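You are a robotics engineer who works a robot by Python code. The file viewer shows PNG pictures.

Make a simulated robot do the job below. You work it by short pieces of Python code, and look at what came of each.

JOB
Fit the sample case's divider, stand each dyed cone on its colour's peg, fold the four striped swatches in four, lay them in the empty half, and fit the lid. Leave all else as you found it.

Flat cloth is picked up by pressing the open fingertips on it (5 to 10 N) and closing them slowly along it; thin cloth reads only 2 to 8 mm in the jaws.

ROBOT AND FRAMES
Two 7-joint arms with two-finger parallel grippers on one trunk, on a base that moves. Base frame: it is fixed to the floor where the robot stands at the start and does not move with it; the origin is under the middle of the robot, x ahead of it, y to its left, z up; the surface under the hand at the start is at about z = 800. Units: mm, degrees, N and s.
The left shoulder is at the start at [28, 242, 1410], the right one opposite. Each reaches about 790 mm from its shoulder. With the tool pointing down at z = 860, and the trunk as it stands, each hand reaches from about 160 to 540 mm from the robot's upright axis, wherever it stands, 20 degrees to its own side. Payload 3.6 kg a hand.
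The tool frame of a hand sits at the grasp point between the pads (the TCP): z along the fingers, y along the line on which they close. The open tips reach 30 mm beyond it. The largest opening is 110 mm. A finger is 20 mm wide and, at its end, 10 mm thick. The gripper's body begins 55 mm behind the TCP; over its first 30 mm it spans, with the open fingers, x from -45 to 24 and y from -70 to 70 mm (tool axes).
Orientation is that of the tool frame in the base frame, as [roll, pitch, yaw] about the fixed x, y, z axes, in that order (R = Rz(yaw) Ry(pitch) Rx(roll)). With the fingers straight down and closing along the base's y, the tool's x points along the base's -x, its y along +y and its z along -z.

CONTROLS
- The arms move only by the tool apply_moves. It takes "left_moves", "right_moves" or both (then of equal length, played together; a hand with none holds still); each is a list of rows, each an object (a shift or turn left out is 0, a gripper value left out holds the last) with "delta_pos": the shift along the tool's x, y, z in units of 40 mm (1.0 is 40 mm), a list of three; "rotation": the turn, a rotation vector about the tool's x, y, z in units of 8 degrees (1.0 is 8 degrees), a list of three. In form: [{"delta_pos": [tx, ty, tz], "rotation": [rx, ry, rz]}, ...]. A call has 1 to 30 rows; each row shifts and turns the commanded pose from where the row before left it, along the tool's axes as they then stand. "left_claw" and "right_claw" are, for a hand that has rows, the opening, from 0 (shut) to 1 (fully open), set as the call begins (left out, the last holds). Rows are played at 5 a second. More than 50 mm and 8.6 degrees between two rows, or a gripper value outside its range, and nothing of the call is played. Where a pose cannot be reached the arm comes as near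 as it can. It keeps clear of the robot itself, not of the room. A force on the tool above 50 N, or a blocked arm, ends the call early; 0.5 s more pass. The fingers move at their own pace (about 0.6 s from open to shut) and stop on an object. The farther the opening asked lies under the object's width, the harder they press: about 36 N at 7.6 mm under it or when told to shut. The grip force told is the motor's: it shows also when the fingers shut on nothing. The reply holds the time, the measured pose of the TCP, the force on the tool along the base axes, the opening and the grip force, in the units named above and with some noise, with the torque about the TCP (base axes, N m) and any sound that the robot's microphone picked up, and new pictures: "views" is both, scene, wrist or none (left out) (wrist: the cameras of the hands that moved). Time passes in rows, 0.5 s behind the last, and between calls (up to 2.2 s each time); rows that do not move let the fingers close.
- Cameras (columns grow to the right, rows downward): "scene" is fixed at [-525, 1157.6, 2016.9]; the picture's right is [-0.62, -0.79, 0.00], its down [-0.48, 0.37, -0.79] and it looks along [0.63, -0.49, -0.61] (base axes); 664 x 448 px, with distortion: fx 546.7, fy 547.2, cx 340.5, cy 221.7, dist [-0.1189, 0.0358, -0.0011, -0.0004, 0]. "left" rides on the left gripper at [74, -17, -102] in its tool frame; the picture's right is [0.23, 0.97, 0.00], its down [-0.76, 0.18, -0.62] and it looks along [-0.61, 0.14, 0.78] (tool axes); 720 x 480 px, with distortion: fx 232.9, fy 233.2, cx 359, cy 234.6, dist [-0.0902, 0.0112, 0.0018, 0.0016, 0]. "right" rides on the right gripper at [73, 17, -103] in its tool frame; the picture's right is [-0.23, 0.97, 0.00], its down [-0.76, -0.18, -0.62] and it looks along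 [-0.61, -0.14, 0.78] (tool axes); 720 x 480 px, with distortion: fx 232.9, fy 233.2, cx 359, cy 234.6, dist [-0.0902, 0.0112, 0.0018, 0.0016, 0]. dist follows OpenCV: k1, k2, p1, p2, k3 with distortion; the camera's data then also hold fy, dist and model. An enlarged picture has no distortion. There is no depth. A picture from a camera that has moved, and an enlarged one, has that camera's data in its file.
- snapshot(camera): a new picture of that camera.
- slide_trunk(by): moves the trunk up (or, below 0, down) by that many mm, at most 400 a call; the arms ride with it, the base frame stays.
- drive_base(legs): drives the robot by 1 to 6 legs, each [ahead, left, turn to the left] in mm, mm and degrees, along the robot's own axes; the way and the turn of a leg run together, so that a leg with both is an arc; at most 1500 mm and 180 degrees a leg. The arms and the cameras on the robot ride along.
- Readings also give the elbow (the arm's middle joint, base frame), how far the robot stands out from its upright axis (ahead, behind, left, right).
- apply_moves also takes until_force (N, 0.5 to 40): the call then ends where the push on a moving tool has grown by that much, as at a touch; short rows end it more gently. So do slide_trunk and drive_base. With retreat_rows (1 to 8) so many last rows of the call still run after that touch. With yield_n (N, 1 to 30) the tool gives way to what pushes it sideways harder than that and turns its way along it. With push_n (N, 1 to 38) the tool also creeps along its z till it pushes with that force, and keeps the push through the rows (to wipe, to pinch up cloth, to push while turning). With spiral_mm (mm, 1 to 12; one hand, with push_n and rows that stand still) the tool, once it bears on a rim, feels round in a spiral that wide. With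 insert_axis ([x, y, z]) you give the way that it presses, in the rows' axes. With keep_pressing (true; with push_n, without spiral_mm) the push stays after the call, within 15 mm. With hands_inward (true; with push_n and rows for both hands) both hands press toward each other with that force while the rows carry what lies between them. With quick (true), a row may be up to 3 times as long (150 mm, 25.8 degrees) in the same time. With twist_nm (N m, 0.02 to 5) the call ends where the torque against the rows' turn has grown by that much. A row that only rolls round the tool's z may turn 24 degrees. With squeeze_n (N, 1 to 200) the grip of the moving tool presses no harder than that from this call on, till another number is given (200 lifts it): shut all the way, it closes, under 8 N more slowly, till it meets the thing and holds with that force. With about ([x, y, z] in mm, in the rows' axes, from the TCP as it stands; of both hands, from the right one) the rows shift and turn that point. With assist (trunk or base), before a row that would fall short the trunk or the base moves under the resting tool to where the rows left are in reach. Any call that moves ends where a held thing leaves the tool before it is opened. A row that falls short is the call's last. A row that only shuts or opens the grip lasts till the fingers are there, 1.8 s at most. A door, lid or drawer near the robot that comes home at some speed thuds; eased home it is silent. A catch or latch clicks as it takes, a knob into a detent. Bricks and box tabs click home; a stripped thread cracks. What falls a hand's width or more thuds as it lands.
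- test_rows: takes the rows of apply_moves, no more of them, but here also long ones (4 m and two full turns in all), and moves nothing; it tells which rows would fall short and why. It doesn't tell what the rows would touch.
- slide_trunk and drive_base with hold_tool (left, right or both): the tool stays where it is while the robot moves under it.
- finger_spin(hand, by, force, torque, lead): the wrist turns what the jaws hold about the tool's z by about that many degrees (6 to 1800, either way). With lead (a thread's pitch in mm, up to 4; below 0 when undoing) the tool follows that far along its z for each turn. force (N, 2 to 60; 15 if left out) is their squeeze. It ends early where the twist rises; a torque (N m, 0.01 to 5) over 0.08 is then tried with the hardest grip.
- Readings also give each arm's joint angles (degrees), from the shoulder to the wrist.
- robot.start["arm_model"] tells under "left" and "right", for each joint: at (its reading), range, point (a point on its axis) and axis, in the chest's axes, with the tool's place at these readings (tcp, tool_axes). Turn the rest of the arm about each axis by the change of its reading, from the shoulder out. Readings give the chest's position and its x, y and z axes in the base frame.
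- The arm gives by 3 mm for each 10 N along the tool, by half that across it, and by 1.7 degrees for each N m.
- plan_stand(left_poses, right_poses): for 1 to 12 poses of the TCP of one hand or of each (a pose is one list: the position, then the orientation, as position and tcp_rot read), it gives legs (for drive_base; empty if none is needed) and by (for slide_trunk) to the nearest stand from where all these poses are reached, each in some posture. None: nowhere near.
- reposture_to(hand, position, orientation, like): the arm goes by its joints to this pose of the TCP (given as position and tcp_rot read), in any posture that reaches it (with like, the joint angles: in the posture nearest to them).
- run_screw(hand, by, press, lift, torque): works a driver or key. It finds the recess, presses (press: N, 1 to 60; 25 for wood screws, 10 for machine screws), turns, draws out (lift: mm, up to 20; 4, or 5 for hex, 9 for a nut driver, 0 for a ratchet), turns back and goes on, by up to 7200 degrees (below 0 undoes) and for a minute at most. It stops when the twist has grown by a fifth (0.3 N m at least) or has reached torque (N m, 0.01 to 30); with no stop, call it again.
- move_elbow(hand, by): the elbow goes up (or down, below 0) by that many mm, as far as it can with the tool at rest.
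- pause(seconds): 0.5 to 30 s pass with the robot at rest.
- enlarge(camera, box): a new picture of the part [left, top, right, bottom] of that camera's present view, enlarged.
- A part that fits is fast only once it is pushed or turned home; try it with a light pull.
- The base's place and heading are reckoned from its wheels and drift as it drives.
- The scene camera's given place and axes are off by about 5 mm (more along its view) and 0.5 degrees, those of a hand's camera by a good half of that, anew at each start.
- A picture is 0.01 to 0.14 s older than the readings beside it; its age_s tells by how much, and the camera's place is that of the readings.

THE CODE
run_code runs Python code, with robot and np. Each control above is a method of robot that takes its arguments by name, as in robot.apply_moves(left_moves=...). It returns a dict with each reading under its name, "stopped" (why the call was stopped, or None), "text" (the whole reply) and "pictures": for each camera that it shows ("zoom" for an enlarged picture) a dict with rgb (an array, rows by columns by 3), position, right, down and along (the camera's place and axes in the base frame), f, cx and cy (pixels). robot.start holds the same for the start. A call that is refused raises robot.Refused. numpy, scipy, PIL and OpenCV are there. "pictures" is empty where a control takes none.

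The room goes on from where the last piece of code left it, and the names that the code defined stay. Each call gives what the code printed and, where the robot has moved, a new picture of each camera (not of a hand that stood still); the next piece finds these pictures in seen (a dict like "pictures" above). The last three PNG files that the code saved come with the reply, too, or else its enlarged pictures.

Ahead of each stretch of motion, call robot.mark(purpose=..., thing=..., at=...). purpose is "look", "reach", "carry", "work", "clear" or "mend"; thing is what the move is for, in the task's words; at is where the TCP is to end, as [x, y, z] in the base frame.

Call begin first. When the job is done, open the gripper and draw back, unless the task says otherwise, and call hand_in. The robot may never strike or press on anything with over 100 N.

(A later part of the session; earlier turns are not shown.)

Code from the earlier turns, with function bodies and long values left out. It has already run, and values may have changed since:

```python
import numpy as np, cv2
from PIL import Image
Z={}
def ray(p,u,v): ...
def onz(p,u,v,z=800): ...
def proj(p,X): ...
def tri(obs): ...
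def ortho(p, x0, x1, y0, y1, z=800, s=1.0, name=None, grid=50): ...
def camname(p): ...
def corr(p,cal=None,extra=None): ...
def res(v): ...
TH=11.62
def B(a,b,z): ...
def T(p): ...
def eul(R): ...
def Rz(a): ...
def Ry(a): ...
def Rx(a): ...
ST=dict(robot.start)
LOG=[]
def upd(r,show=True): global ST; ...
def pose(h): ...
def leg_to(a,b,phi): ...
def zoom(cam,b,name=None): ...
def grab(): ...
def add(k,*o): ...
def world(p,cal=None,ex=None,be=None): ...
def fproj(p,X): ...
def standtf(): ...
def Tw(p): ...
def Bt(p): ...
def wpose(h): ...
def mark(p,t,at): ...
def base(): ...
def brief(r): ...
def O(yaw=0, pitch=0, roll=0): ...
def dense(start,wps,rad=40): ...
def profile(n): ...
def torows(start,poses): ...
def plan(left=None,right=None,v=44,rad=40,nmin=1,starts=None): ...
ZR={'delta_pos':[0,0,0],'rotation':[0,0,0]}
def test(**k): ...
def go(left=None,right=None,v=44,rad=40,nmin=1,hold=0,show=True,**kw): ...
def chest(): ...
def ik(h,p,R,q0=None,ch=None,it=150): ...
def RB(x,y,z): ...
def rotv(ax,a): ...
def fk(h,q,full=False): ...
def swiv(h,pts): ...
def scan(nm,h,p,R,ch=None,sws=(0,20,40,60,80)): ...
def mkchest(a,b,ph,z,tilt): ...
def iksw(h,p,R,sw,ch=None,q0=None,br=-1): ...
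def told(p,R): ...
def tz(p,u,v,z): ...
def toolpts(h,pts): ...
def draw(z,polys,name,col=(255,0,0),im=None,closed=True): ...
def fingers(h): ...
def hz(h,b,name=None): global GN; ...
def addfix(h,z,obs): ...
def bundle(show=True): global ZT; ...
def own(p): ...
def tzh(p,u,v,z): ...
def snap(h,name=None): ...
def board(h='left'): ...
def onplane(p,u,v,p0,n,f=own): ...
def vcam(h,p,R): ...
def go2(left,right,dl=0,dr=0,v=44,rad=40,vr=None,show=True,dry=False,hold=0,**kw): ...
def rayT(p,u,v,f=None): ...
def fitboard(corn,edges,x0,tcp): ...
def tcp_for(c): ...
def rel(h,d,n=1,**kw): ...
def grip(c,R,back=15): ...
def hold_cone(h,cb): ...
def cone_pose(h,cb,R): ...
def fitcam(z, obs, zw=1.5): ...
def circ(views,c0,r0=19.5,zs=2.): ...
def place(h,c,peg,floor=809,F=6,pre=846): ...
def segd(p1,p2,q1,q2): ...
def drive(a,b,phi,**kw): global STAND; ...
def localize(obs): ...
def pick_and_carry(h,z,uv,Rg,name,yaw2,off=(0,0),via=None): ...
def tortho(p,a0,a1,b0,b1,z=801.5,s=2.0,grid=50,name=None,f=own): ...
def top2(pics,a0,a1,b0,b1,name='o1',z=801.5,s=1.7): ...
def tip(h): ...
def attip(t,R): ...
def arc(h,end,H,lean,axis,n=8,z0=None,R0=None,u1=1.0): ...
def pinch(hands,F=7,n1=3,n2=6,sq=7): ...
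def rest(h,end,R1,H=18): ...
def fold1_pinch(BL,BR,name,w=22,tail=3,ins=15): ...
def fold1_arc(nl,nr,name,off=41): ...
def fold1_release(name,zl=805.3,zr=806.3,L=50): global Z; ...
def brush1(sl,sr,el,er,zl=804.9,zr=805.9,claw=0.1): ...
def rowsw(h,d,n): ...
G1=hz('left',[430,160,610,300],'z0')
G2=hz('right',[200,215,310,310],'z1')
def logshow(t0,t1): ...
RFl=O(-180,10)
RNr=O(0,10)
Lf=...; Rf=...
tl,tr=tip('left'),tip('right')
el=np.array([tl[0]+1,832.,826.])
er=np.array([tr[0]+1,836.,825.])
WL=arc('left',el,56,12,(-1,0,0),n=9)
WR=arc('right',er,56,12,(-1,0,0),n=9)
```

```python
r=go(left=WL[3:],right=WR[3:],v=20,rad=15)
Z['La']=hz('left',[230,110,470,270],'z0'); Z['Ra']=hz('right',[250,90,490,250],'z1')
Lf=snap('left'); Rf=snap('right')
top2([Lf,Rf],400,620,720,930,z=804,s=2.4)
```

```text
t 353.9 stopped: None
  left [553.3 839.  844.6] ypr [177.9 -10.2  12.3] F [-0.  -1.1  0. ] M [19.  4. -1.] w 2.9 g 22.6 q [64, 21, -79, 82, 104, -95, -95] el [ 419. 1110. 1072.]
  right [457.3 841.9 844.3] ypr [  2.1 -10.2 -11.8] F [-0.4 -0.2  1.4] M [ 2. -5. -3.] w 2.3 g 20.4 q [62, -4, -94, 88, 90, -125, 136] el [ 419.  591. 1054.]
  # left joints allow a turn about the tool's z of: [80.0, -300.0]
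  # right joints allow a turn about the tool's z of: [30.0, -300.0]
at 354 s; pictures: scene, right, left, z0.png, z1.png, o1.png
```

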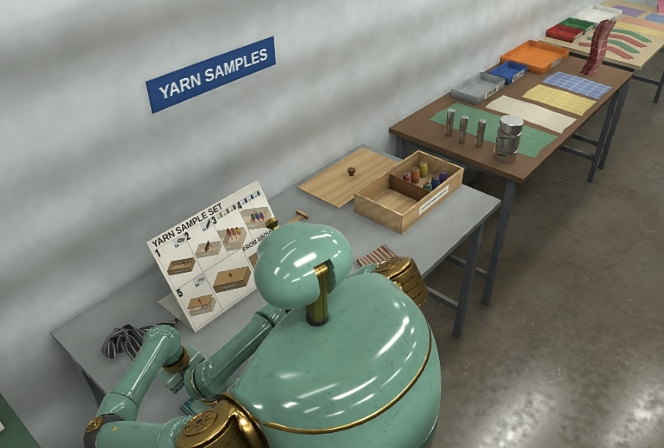

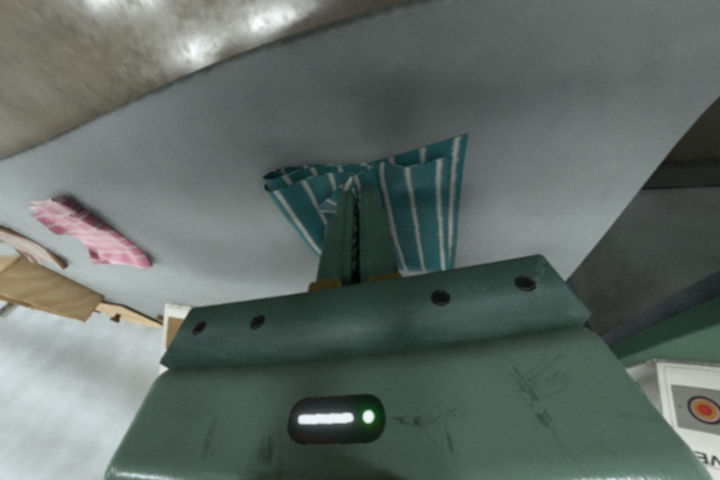

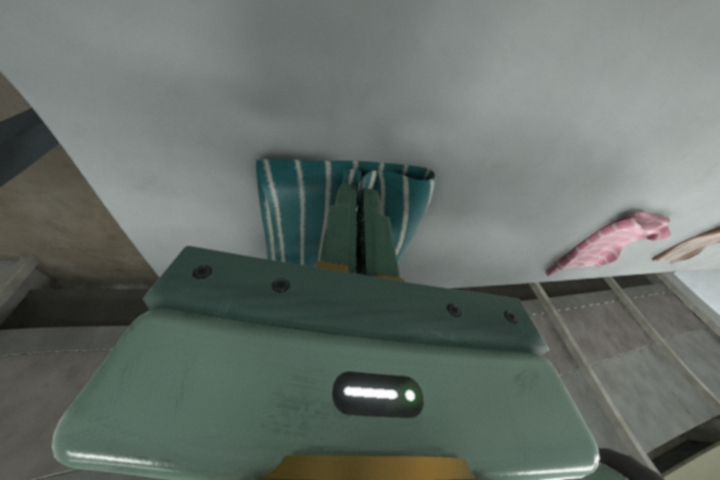

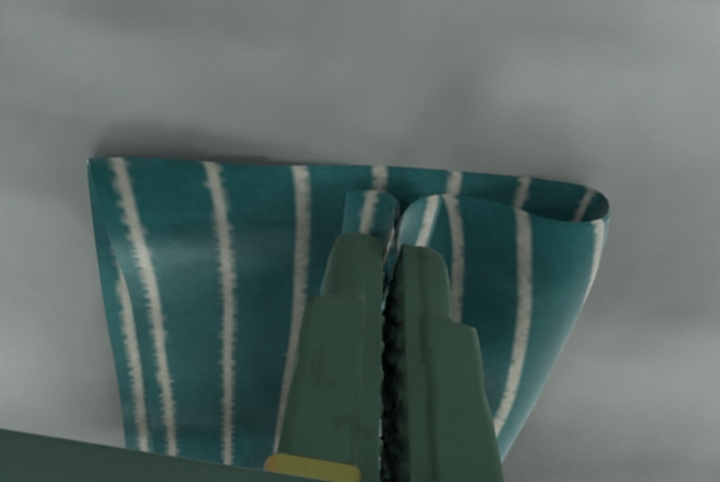

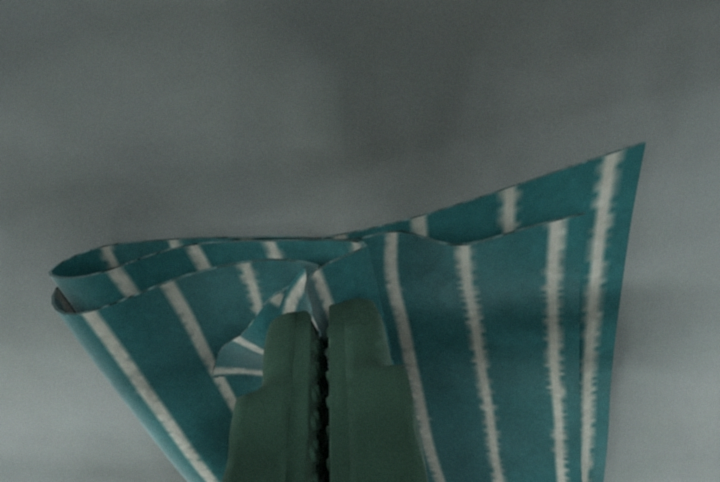

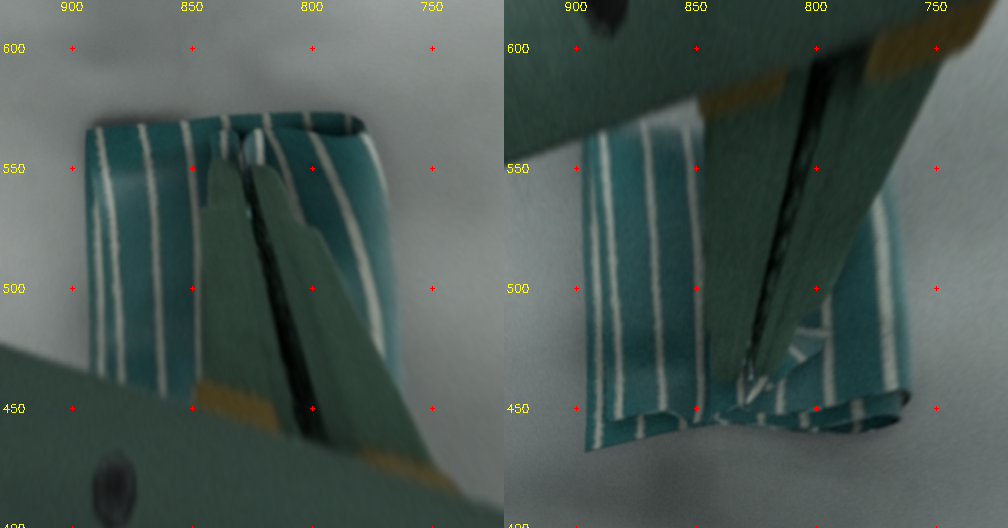

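```python
tl,tr=tip('left'),tip('right'); print(tl,tr)
Rl,Rr=wpose('left')[1],wpose('right')[1]
mark('work','teal swatch hem',[550,815,868])
r=upd(robot.apply_moves(left_moves=[ZR]*2,right_moves=[ZR]*2,left_claw=0.22,right_claw=0.22,squeeze_n=200),False)
WL=[attip(tl+[0,5,20],Rl),attip((547,820,841),RFl)]; WR=[attip(tr+[0,5,20],Rr),attip((463,822,841),RNr)]
r=go(left=WL,right=WR,v=14,rad=8)
Z['La']=hz('left',[230,90,470,250],'z0'); Z['Ra']=hz('right',[250,90,490,250],'z1')
Lf=snap('left'); Rf=snap('right')
top2([Lf,Rf],400,620,720,930,z=806,s=2.4)
```

```text
[547.9 832.8 815.8] [462.7 835.9 815.4]
t 356.7 stopped: None
  left [552.2 820.4 870. ] ypr [179.9  -9.7  -0. ] F [ 0.1 -1.9 -0.5] M [28.  3.  0.] w 23.8 g 0.1 q [72, 14, -86, 80, 109, -106, -81] el [ 444. 1071. 1101.]
  right [458.2 822.2 870.9] ypr [  0.2 -10.   -0.5] F [-0.4 -0.2  0.5] M [ 2. -6. -3.] w 24.1 g 0.1 q [62, 7, -88, 103, 86, -118, 133] el [ 422.  535. 1051.]
  # left joints allow a turn about the tool's z of: [90.0, -280.0]
  # right joints allow a turn about the tool's z of: [40.0, -300.0]
at 357 s; pictures: scene, right, left, z0.png, z1.png, o1.png
```

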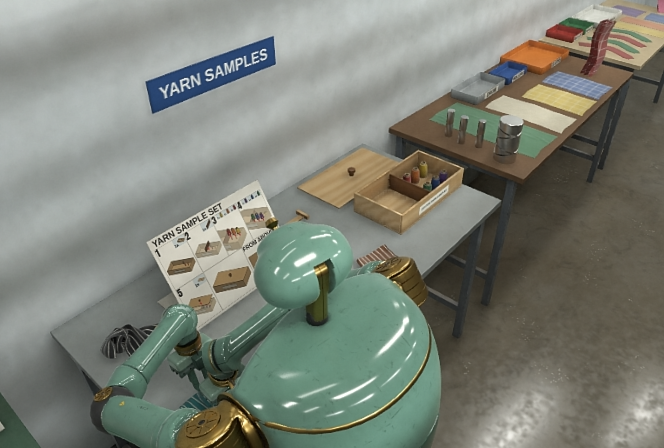

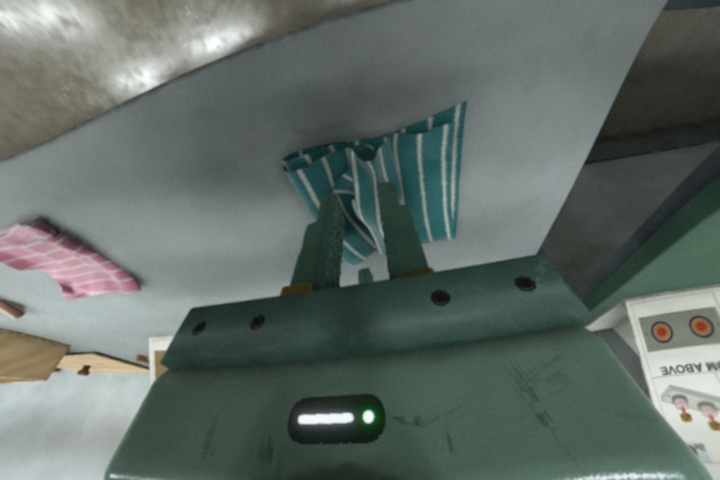

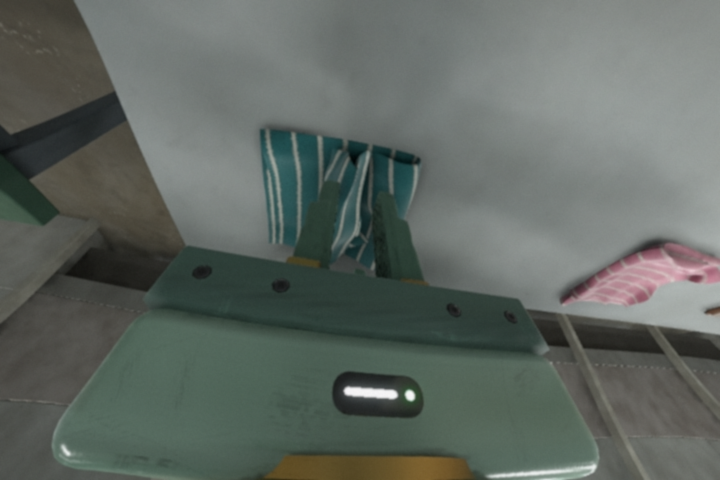

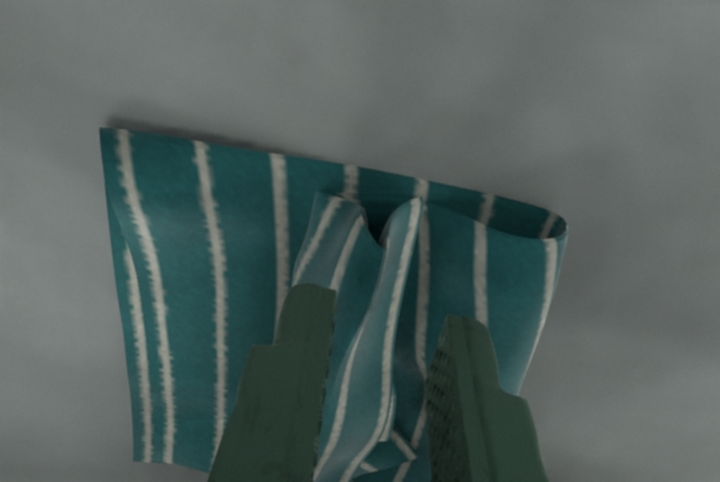

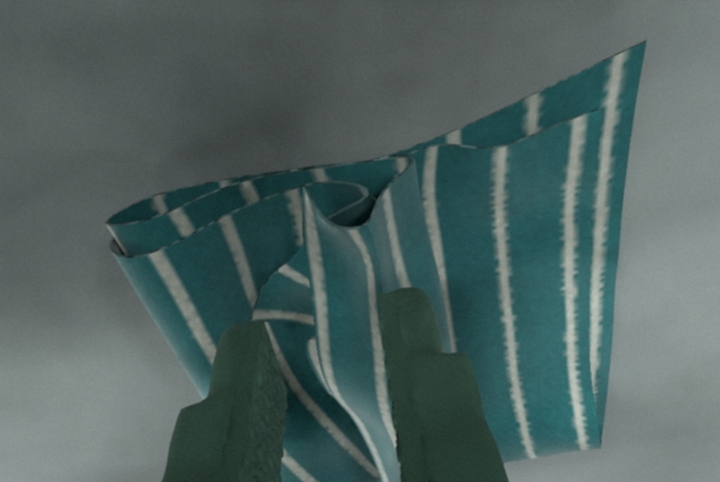

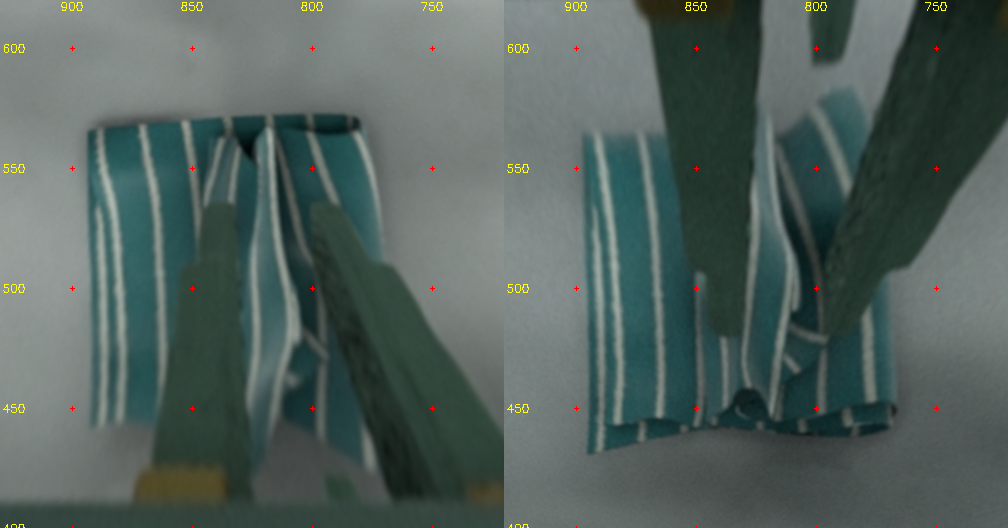

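```python
RL2=O(-180,23,-1.3); RR2=O(0,4,1.2)
WL=[attip((543,792,832),RL2),attip((541,790,813),RL2)]; WR=[attip((470,784,832),RR2),attip((471,781.5,810),RR2)]
if 'fall short' not in test(left=WL,right=WR,v=12,rad=6):
    mark('work','teal swatch hem',WL[-1][0])
    r=go(left=WL,right=WR,v=12,rad=6,left_claw=0.0,right_claw=0.0,show=False)
    r=upd(robot.apply_moves(left_moves=[ZR]*5,right_moves=[ZR]*5,push_n=4))
    print(tip('left'),tip('right'))
    Z['La']=hz('left',[230,110,470,270],'z0'); Z['Ra']=hz('right',[270,110,510,270],'z1')
```

```text
10 rows: every row is in reach
t 360.3 stopped: None
  left [549.6 789.9 835.4] ypr [-179.9  -23.1   -1.2] F [-0.2 -1.7  0.9] M [22.  5. -7.] w 0.0 g 28.2 q [69, 0, -86, 53, 120, -112, -91] el [ 440.  997. 1087.]
  right [468.8 780.5 840.6] ypr [-0.  -3.8  1.4] F [-0.4 -0.2  1. ] M [ 2. -8. -3.] w 0.0 g 26.4 q [57, 15, -84, 102, 84, -111, 120] el [ 404.  492. 1034.]
  # left joints allow a turn about the tool's z of: [80.0, -280.0]
  # right joints allow a turn about the tool's z of: [50.0, -290.0]
[537.9 790.5 807.8] [470.8 781.3 810.7]
at 360 s; pictures: scene, right, left, z0.png, z1.png
```

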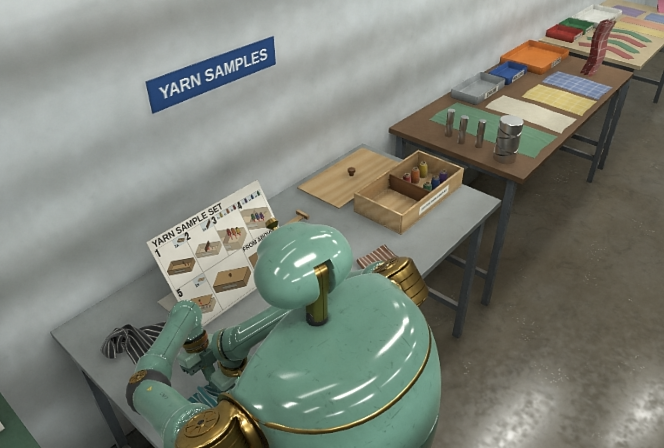

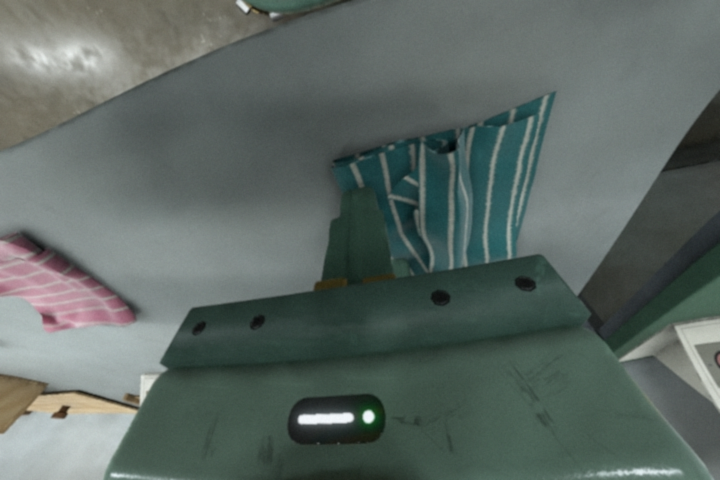

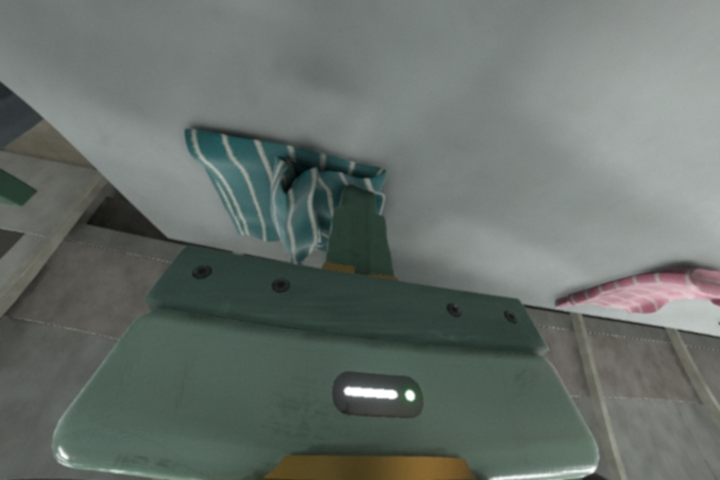

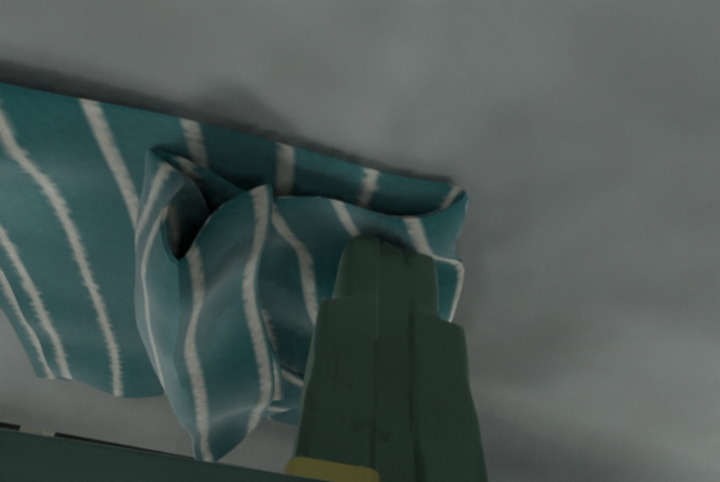

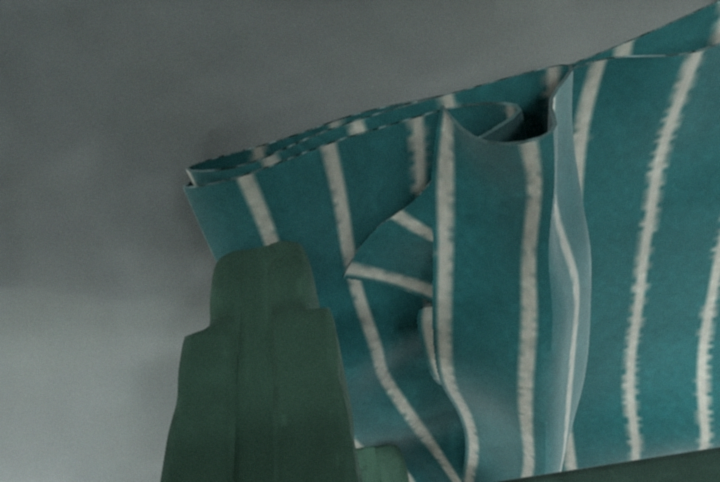

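```python
print(r['text'][-600:])
r=upd(robot.apply_moves(left_moves=[ZR]*4,right_moves=[ZR]*4,push_n=4.5))
print(tip('left'),tip('right'))
```

```text
ce: [-0.42, -0.54, 3.17]
right_ft_torque: [0.04, -0.07, -0.03]
right_gripper_width: 0.0
right_gripper_force: 26.4
right_joint angles: [56.9, 14.7, -83.9, 101.9, 84.2, -110.9, 120.1]
right_elbow: [297.0, 561.1, 1034.0]
left joints allow a turn about the tool's z of: [80.0, -280.0]
right joints allow a turn about the tool's z of: [50.0, -290.0]
trunk travel left (down, up): [-344.0, 419.0]
robot x, y, heading: [-59.8, 785.5, 12.7]
stands out: [580.0, 300.0, 300.0, 350.0]
chest position: [-20.1, 789.5, 1230.3]
chest axes: [[0.97, 0.2161, -0.1115], [-0.2175, 0.9761, 0.0], [0.1088, 0.0242, 0.9938]]
t 361.2 stopped: None
  left [549.  789.6 834.9] ypr [-179.9  -22.9   -1.2] F [ 1.3 -1.5  6. ] M [26.  0. -7.] w 0.0 g 27.7 q [69, 0, -86, 53, 120, -112, -91] el [ 440.  997. 1086.]
  right [469.7 780.8 838. ] ypr [-0.  -3.8  1.4] F [-0.3 -0.3  1.3] M [ 5. -5. -3.] w 0.0 g 27.1 q [57, 15, -84, 101, 84, -110, 120] el [ 403.  492. 1033.]
  # left joints allow a turn about the tool's z of: [80.0, -280.0]
  # right joints allow a turn about the tool's z of: [50.0, -290.0]
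[537.3 790.2 807.3] [471.7 781.6 808.1]
at 361 s; pictures: scene
```

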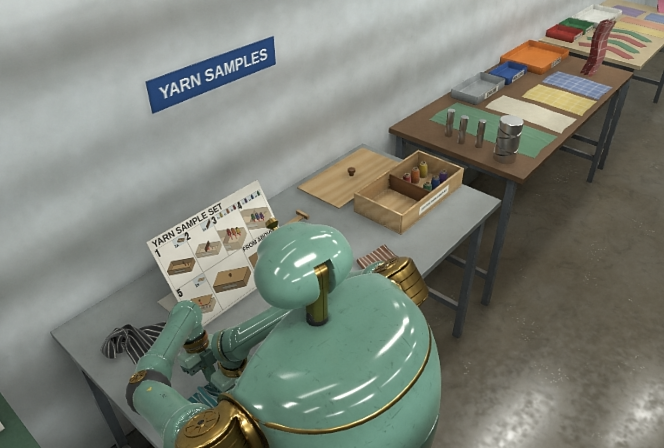

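```python
print([l for l in r['text'].split('\n') if 'ft_force' in l])
r=upd(robot.apply_moves(left_moves=rowsw('left',[0,0,0.6],2),right_moves=rowsw('right',[0,0,-2.6],2)))
print([l for l in r['text'].split('\n') if 'ft_force' in l], tip('left'),tip('right'))
if min(r['left_ft_force'][2],r['right_ft_force'][2])>2.0:
    Lm=rowsw('left',[0,49,0],2)+[ZR]*2; Rm=rowsw('right',[0,53,0],2)+[ZR]*2
    r=upd(robot.apply_moves(left_moves=Lm,right_moves=Rm,left_claw=98/110,right_claw=106/110))
    Z['La']=hz('left',[230,110,470,270],'z0'); Z['Ra']=hz('right',[250,110,490,270],'z1')
    Lf=snap('left'); Rf=snap('right')
    top2([Lf,Rf],400,620,720,930,z=805,s=2.4)
```

```text
['left_ft_force: [1.6, -1.2, 6.0]', 'right_ft_force: [-0.2, -0.4, 1.3]']
t 361.9 stopped: None
  left [549.1 789.9 835. ] ypr [180.  -23.   -1.2] F [ 0.6 -2.3  3.2] M [23.  2. -7.] w 0.0 g 27.9 q [69, 0, -86, 53, 120, -112, -91] el [ 441.  998. 1086.]
  right [468.9 780.9 836.1] ypr [-0.  -3.8  1.5] F [-0.2 -0.1  3.3] M [-1. -6. -3.] w 0.0 g 27.4 q [56, 15, -84, 101, 83, -110, 119] el [ 403.  492. 1032.]
  # left joints allow a turn about the tool's z of: [80.0, -280.0]
  # right joints allow a turn about the tool's z of: [50.0, -290.0]
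['left_ft_force: [1.1, -2.1, 3.2]', 'right_ft_force: [-0.2, -0.1, 3.3]'] [537.4 790.5 807.4] [470.9 781.7 806.2]
t 362.7 stopped: None
  left [549.  838.7 835.9] ypr [179.8 -23.1  -1. ] F [ 0.  -0.3  6.6] M [  2.   4. -12.] w 97.7 g 0.1 q [68, 9, -85, 62, 120, -113, -90] el [ 440. 1047. 1084.]
  right [468.8 833.8 835.3] ypr [-0.  -4.   1.4] F [ 0.  -0.7  0.8] M [ 3. -7. -6.] w 106.2 g 0.0 q [57, 5, -85, 92, 83, -110, 120] el [ 407.  544. 1032.]
  # left joints allow a turn about the tool's z of: [90.0, -290.0]
  # right joints allow a turn about the tool's z of: [50.0, -290.0]
at 363 s; pictures: scene, right, left, z0.png, z1.png, o1.png
```

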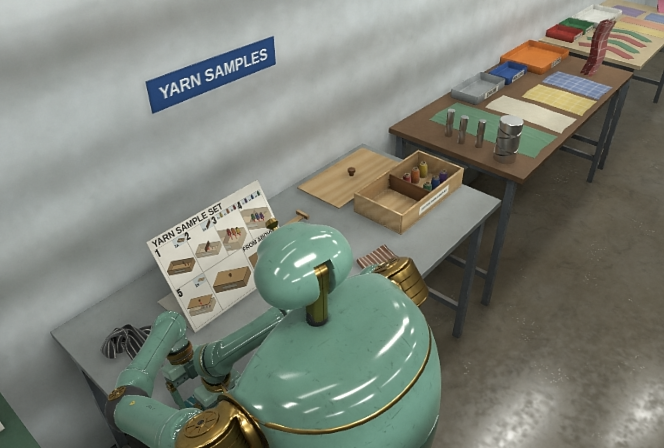

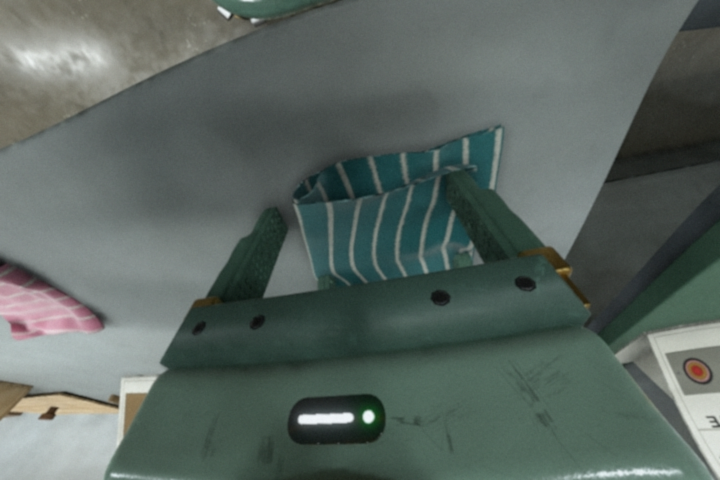

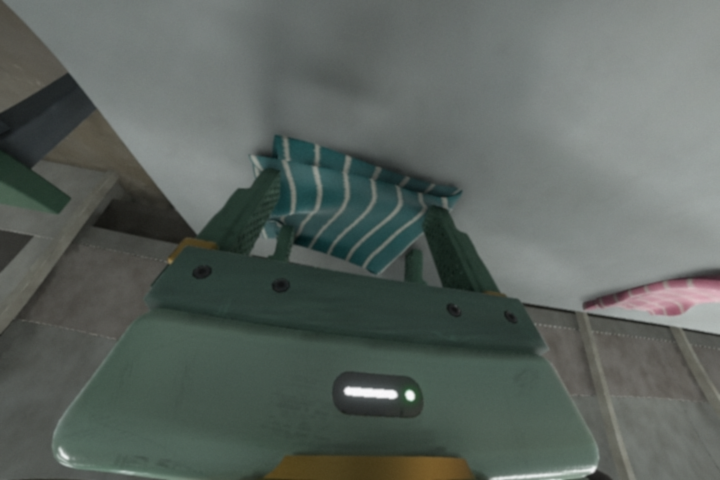

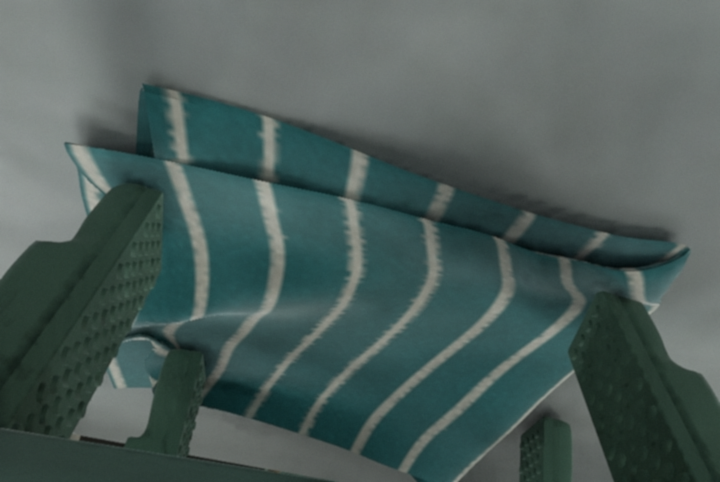

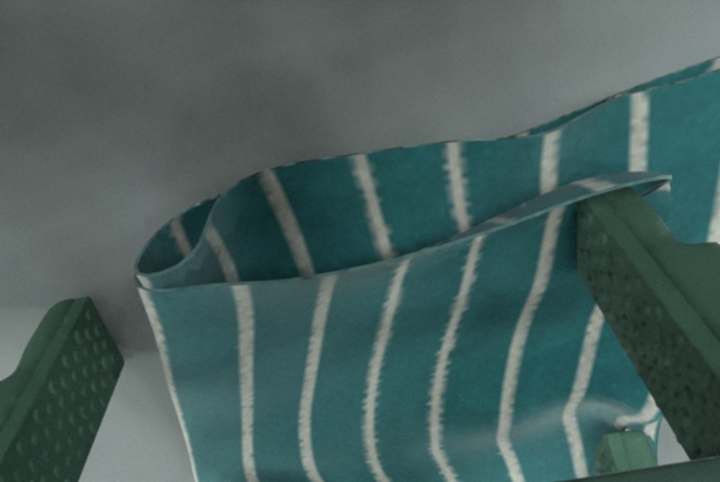

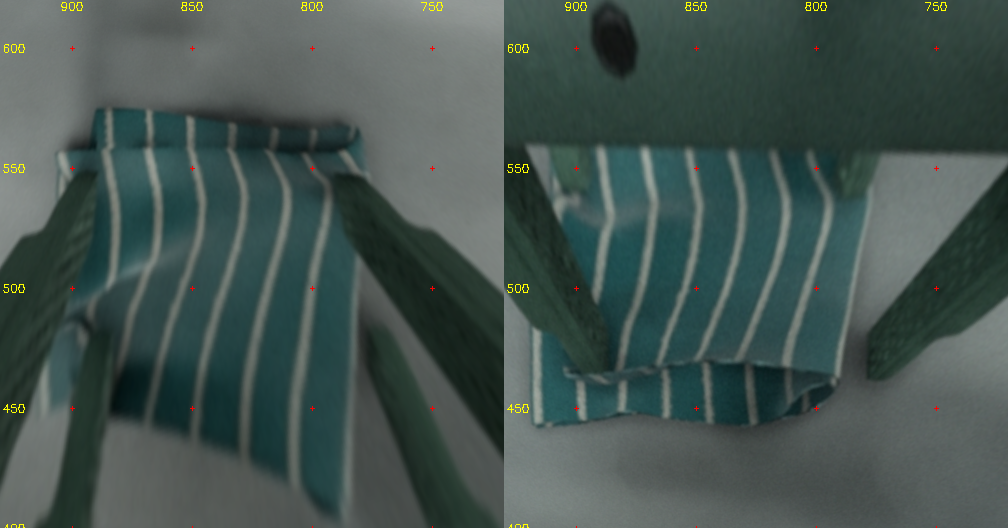

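```python
tl,tr=tip('left'),tip('right')
mark('clear','teal swatch',tl+[20,0,90])
WL=[attip(tl+[2,0,14],RL2),attip(tl+[22,0,62],O(-180,12))]; WR=[attip(tr+[-6,0,14],RR2),attip(tr+[-16,0,62],O(0,4))]
r=go(left=WL,right=WR,v=18,rad=8)
Z['La']=hz('left',[250,90,460,230],'z0'); Z['Ra']=hz('right',[280,90,490,230],'z1')
Lf=snap('left'); Rf=snap('right')
top2([Lf,Rf],400,620,740,950,z=805,s=2.4)
```

```text
t 364.4 stopped: None
  left [565.3 838.4 898. ] ypr [-179.9  -12.    -0.4] F [ 0.3 -1.9 -0.7] M [29.  6. -2.] w 98.0 g 0.1 q [75, 15, -84, 79, 116, -112, -81] el [ 449. 1080. 1116.]
  right [453.1 834.2 896.5] ypr [ 0.1 -4.  -0. ] F [-0.4 -0.3  0.2] M [ 3. -8. -5.] w 106.2 g 0.1 q [65, 5, -86, 101, 96, -120, 134] el [ 432.  545. 1066.]
  # left joints allow a turn about the tool's z of: [100.0, -290.0]
  # right joints allow a turn about the tool's z of: [40.0, -310.0]
at 364 s; pictures: scene, right, left, z0.png, z1.png, o1.png
```

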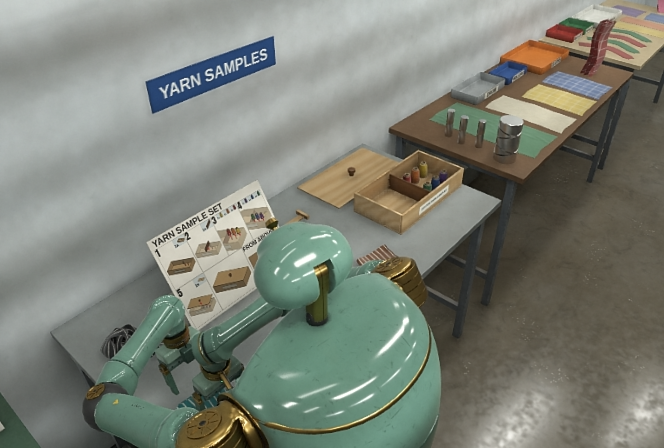

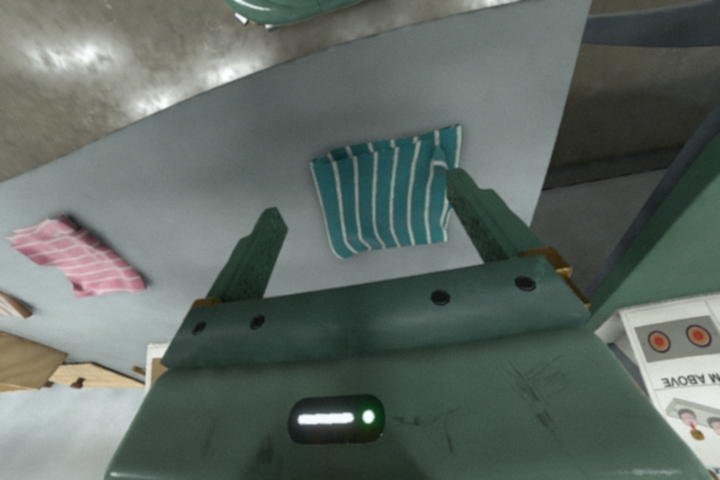

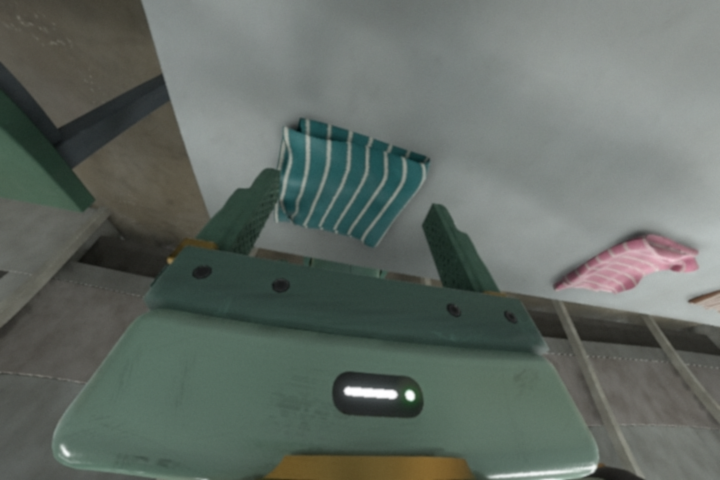

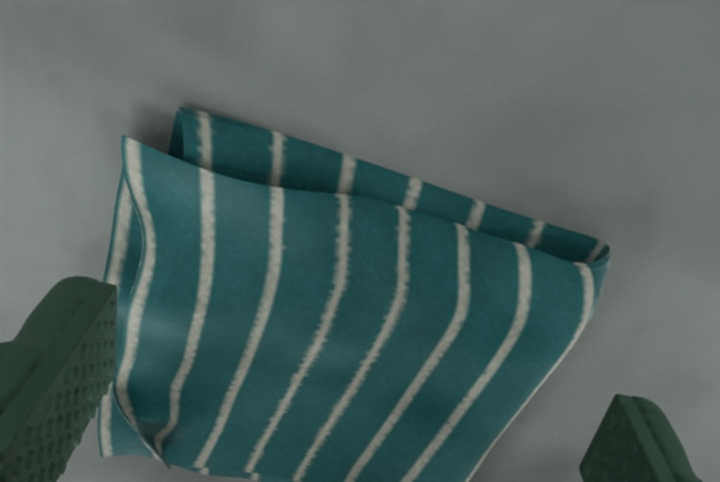

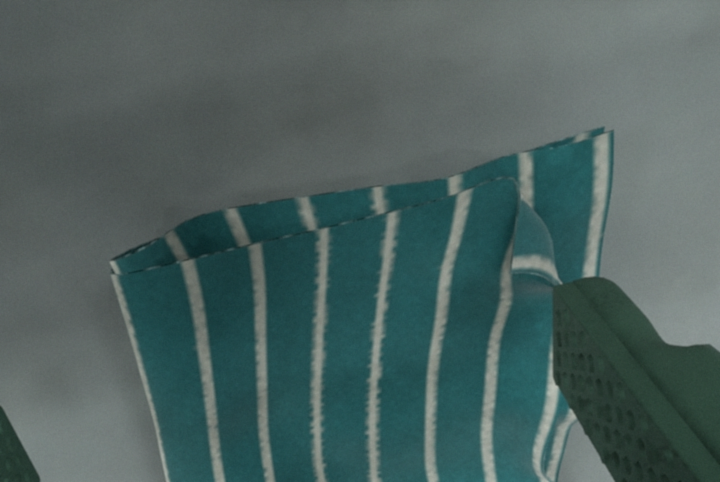

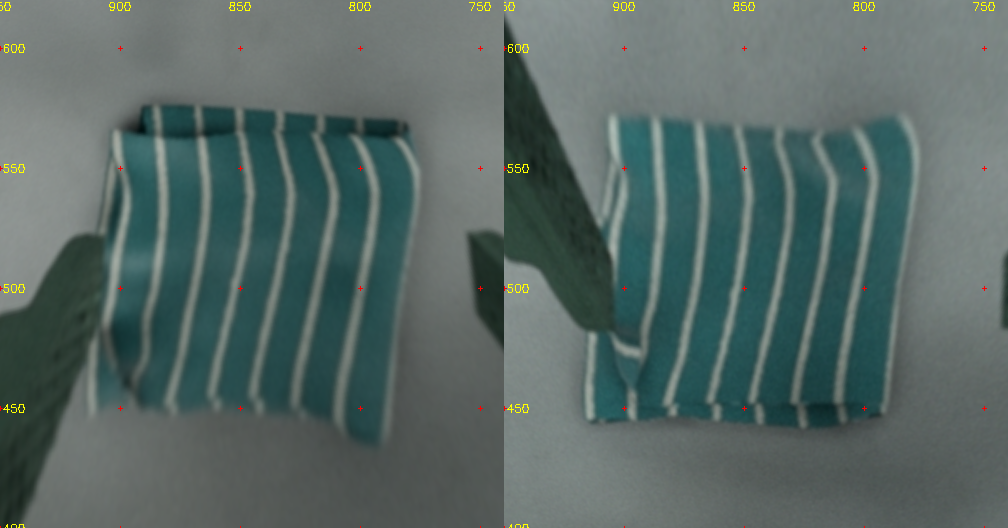

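```python
S1=zoom('scene',[85,300,200,380],'z0')
tortho(G1,700,960,680,980,z=803,s=2.6,name='o1')
print(T(own(G1)['position']), T(own(G2)['position']))
```

```text
[ 586.4  978.4 1050.7] [ 590.8  594.7 1049.7]
at 364 s; pictures: z0.png, o1.png
```

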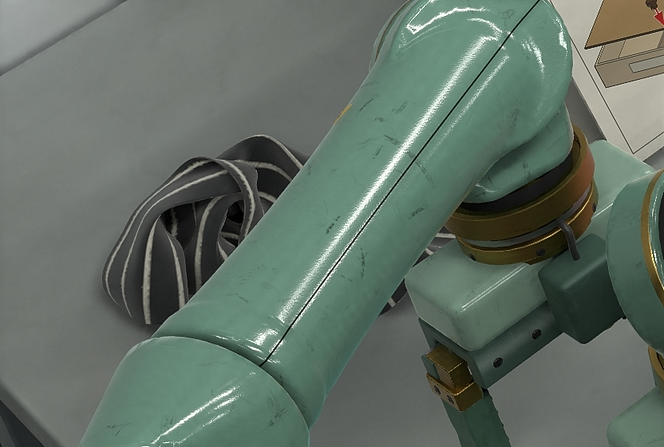

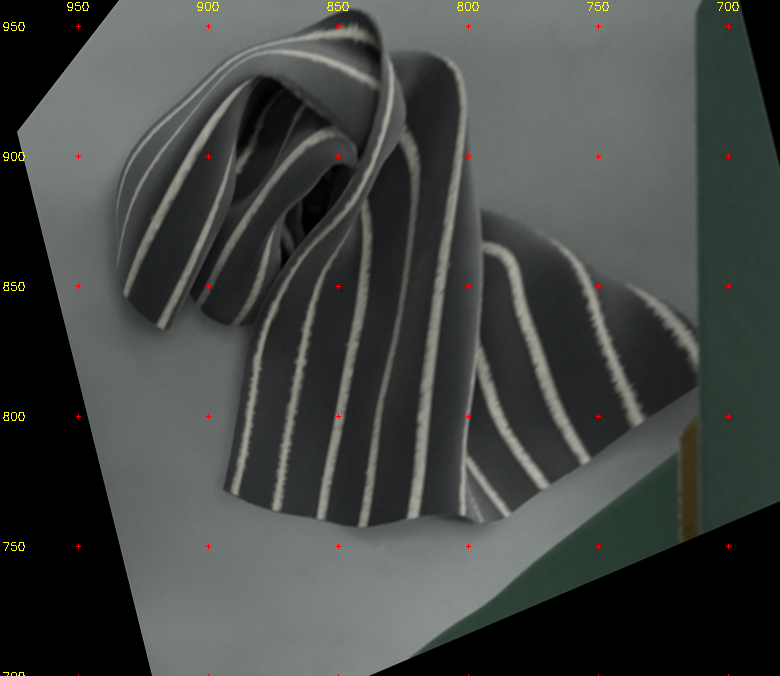

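```python
so=np.array([r['stands out'] for r in LOG if 'stands out' in r]); print(so.min(0), robot.start['stands out'] if 'stands out' in robot.start else '')
ch=[(r['time'],r['chest position'][2],np.round(np.degrees(np.arcsin(-r['chest axes'][0][2])),1),np.round(np.linalg.norm(np.array(r['chest position'][:2])-r['robot x, y, heading'][:2]))) for r in LOG if 'chest position' in r]
seenz=set()
for c in ch:
    k=round(c[1]/15)
    if k not in seenz: seenz.add(k); print(c)
print(sorted(set((tuple(np.round(Tw([r['robot x, y, heading'][0],r['robot x, y, heading'][1],0])[:2]/10)*10),round(r['robot x, y, heading'][2]-TH)) for r in LOG if 'robot x, y, heading' in r)))
```

```text
[380. 280. 300. 300.] [520.0, 280.0, 300.0, 320.0]
(2.0, 1394.2, np.float64(1.5), np.float64(9.0))
(18.4, 1228.9, np.float64(6.4), np.float64(40.0))
[((np.float64(-10.0), np.float64(10.0)), -12), ((np.float64(100.0), np.float64(790.0)), 1), ((np.float64(110.0), np.float64(190.0)), 0), ((np.float64(110.0), np.float64(480.0)), 0), ((np.float64(120.0), np.float64(-190.0)), 5), ((np.float64(240.0), np.float64(-60.0)), -35)]
at 364 s; pictures: none, as the robot has not moved
```

```python
Image.fromarray(robot.start['pictures']['scene']['rgb']).resize((1328,896),Image.LANCZOS).save('s0.png')
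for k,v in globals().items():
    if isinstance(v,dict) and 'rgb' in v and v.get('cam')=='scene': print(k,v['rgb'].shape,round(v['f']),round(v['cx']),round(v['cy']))
X,e=tri([(world(G1),410,100),(world(S1),152,324)]); print('C2?',T(X),e)
print(tzh(G1,410,100,803),tzh(G1,232,117,803), T(onz(world(S1),152,324,803)))
print(len([r for r in LOG if r.get('pictures')]))
```

```text
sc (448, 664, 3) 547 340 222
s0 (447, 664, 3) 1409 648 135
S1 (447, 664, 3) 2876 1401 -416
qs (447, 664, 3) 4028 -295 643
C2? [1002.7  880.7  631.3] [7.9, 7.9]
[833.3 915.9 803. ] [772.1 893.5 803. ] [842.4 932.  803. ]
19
at 364 s; pictures: s0.png
```

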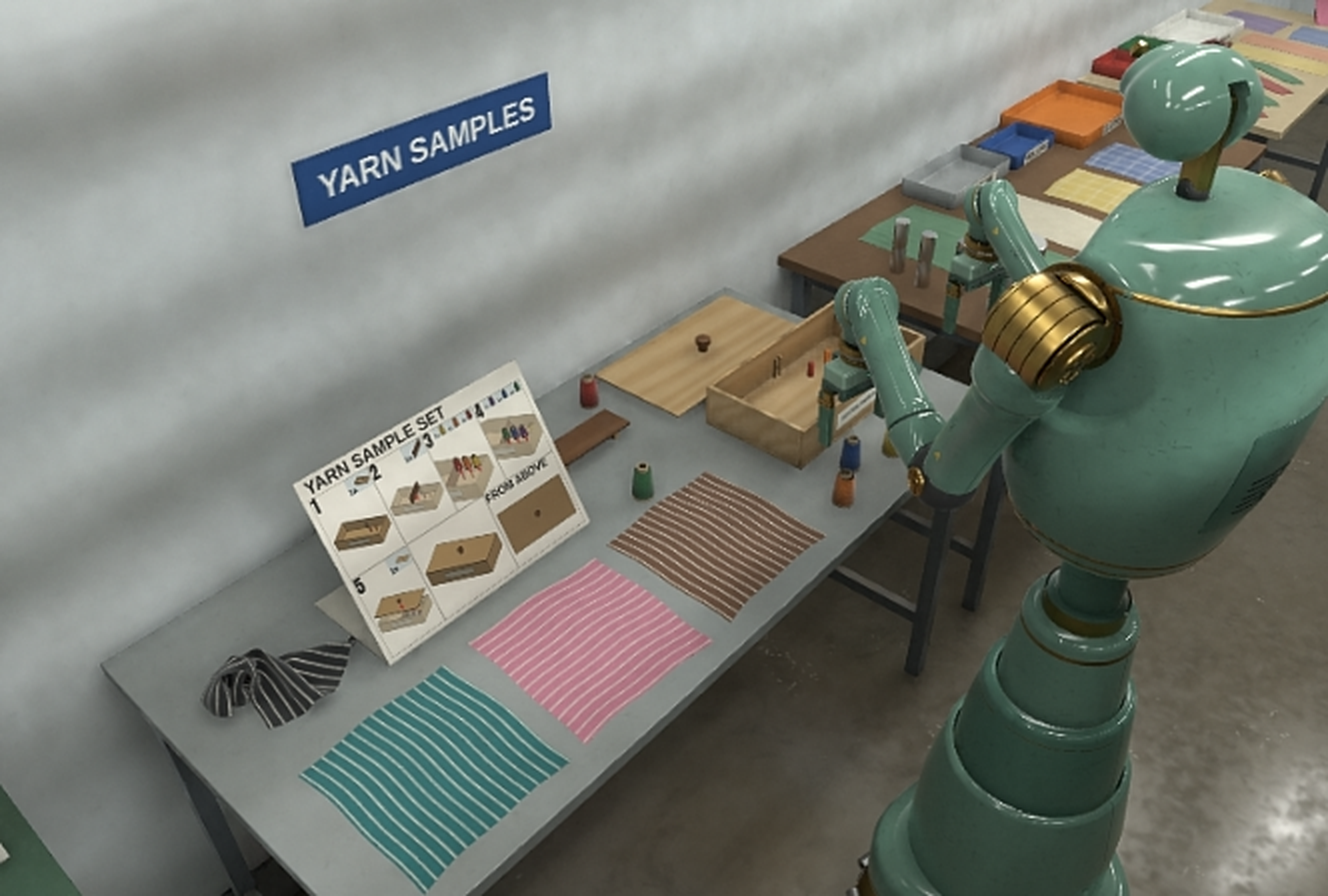

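```python
def relto(p,R,frm,to):
    # pose given in table coords at stand frm -> the same robot-relative pose at stand to
    d=Rz(to[2]-frm[2]); return (d@(np.array(p,float)-[frm[0],frm[1],0])+[to[0],to[1],0], d@R)
(a,b),hp=base(); cur=(a,b,hp); S3=(175.,730.,32.)
PL=relto(*attip((590,985,930),O(-25,20)),S3,cur); PR=relto(*attip((740,862,925),O(-8,12)),S3,cur)
print(PL[0],PR[0])
tl=tip('left')
WL=[attip((590,870,905),O(-140,10)),attip((590,900,930),O(-90,12))]
RR3=O(0,4,1.2)
WR=[attip((466,872,835),RR3),attip((467,875,809),RR3)]
if go2(WL,WR,dr=4,dry=True,v=30,vr=14,rad=12):
    mark('work','teal swatch corner',WR[-1][0])
    r=go2(WL,WR,dr=4,v=30,vr=14,rad=12,left_claw=36/110,right_claw=0.0,show=False)
    r=upd(robot.apply_moves(right_moves=[ZR]*4,push_n=4))
    print(tip('right'))
    Z['Ra']=hz('right',[290,110,470,230],'z1')
```

```text
[585.3 795.  958.2] [649.1 607.  954.3]
19 every row is in reach
t 369.7 stopped: None
  left [589.3 906.6 958.9] ypr [-89.9 -12.1   0.1] F [ 0.3 -0.8  0. ] M [15.  6.  0.] w 36.3 g 0.1 q [82, 36, -86, 97, 111, -91, -2] el [ 425. 1184. 1166.]
  right [465.4 874.8 835.7] ypr [-0.  -4.1  0.9] F [-0.7 -0.5  3.3] M [ 2. -2. -3.] w 0.0 g 26.4 q [57, -3, -85, 85, 82, -110, 121] el [ 405.  587. 1034.]
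  # right joints allow a turn about the tool's z of: [50.0, -290.0]
[467.6 875.2 805.8]
at 370 s; pictures: scene, right, left, z1.png
```

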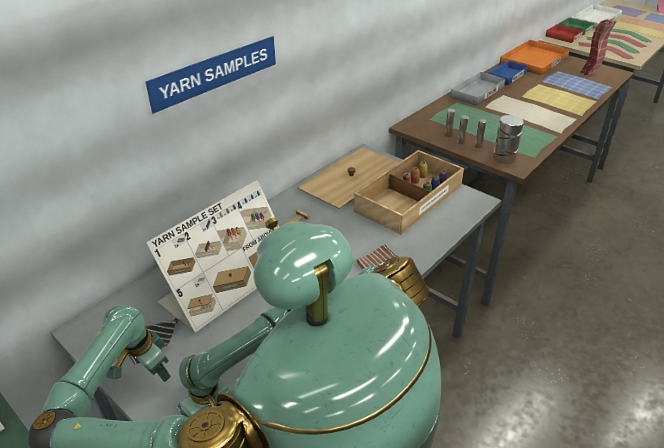

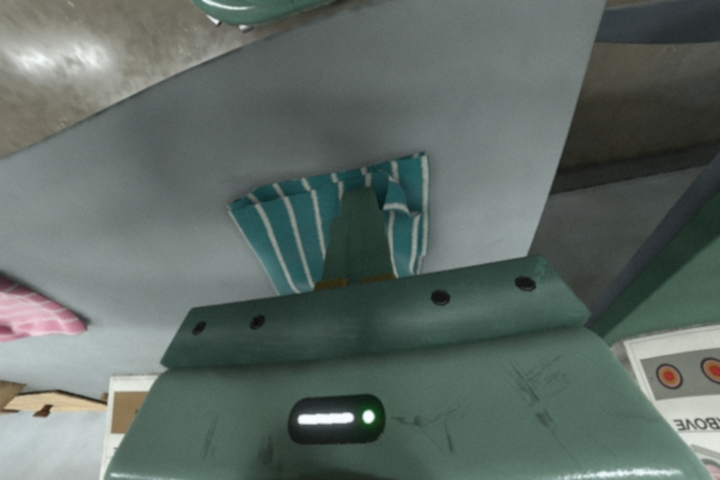

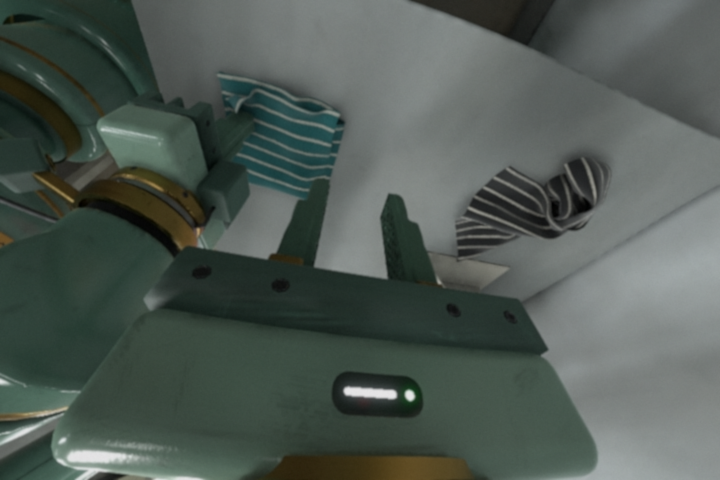

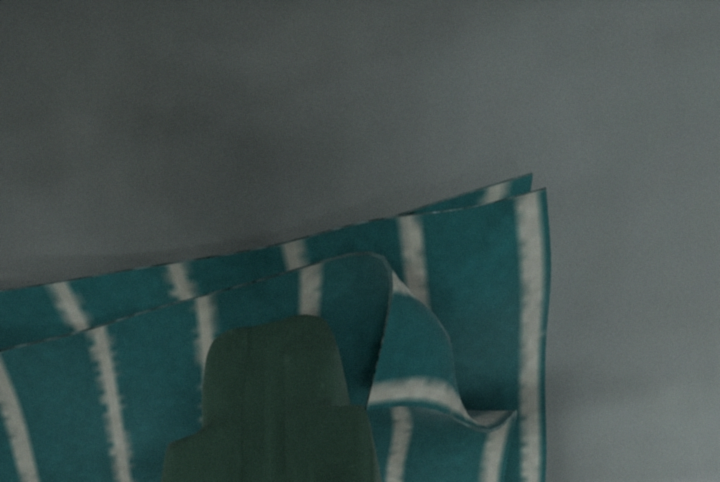

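```python
G3=hz('left',[440,135,630,275],'z0')
r=upd(robot.apply_moves(right_moves=rowsw('right',[0,23,0],1)+[ZR],right_claw=46/110),False)
tr=tip('right'); mark('clear','teal swatch',tr+[0,-20,90])
r=go(right=[attip(tr+[0,0,15],RR3),attip(tr+[0,-25,62],O(-5,5))],v=24,rad=8)
Z['Ra']=hz('right',[270,100,480,260],'z1'); Rf=snap('right'); Lf=snap('left')
top2([Lf,Rf],400,620,740,950,z=805,s=2.4)
```

```text
t 371.5 stopped: None
  left [589.5 906.8 958.7] ypr [-89.9 -12.1   0.1] F [ 0.4 -0.6  0.1] M [12.  5.  0.] w 36.3 g 0.1 q [82, 36, -86, 97, 111, -91, -3] el [ 424. 1185. 1165.]
  right [464.7 873.  896.3] ypr [-5.2 -4.8  0.4] F [-0.2 -0.1  0.5] M [-1. -3. -5.] w 45.8 g 0.0 q [64, -2, -84, 92, 94, -120, 136] el [ 427.  585. 1065.]
  # right joints allow a turn about the tool's z of: [30.0, -310.0]
at 371 s; pictures: scene, right, z0.png, z1.png, o1.png
```

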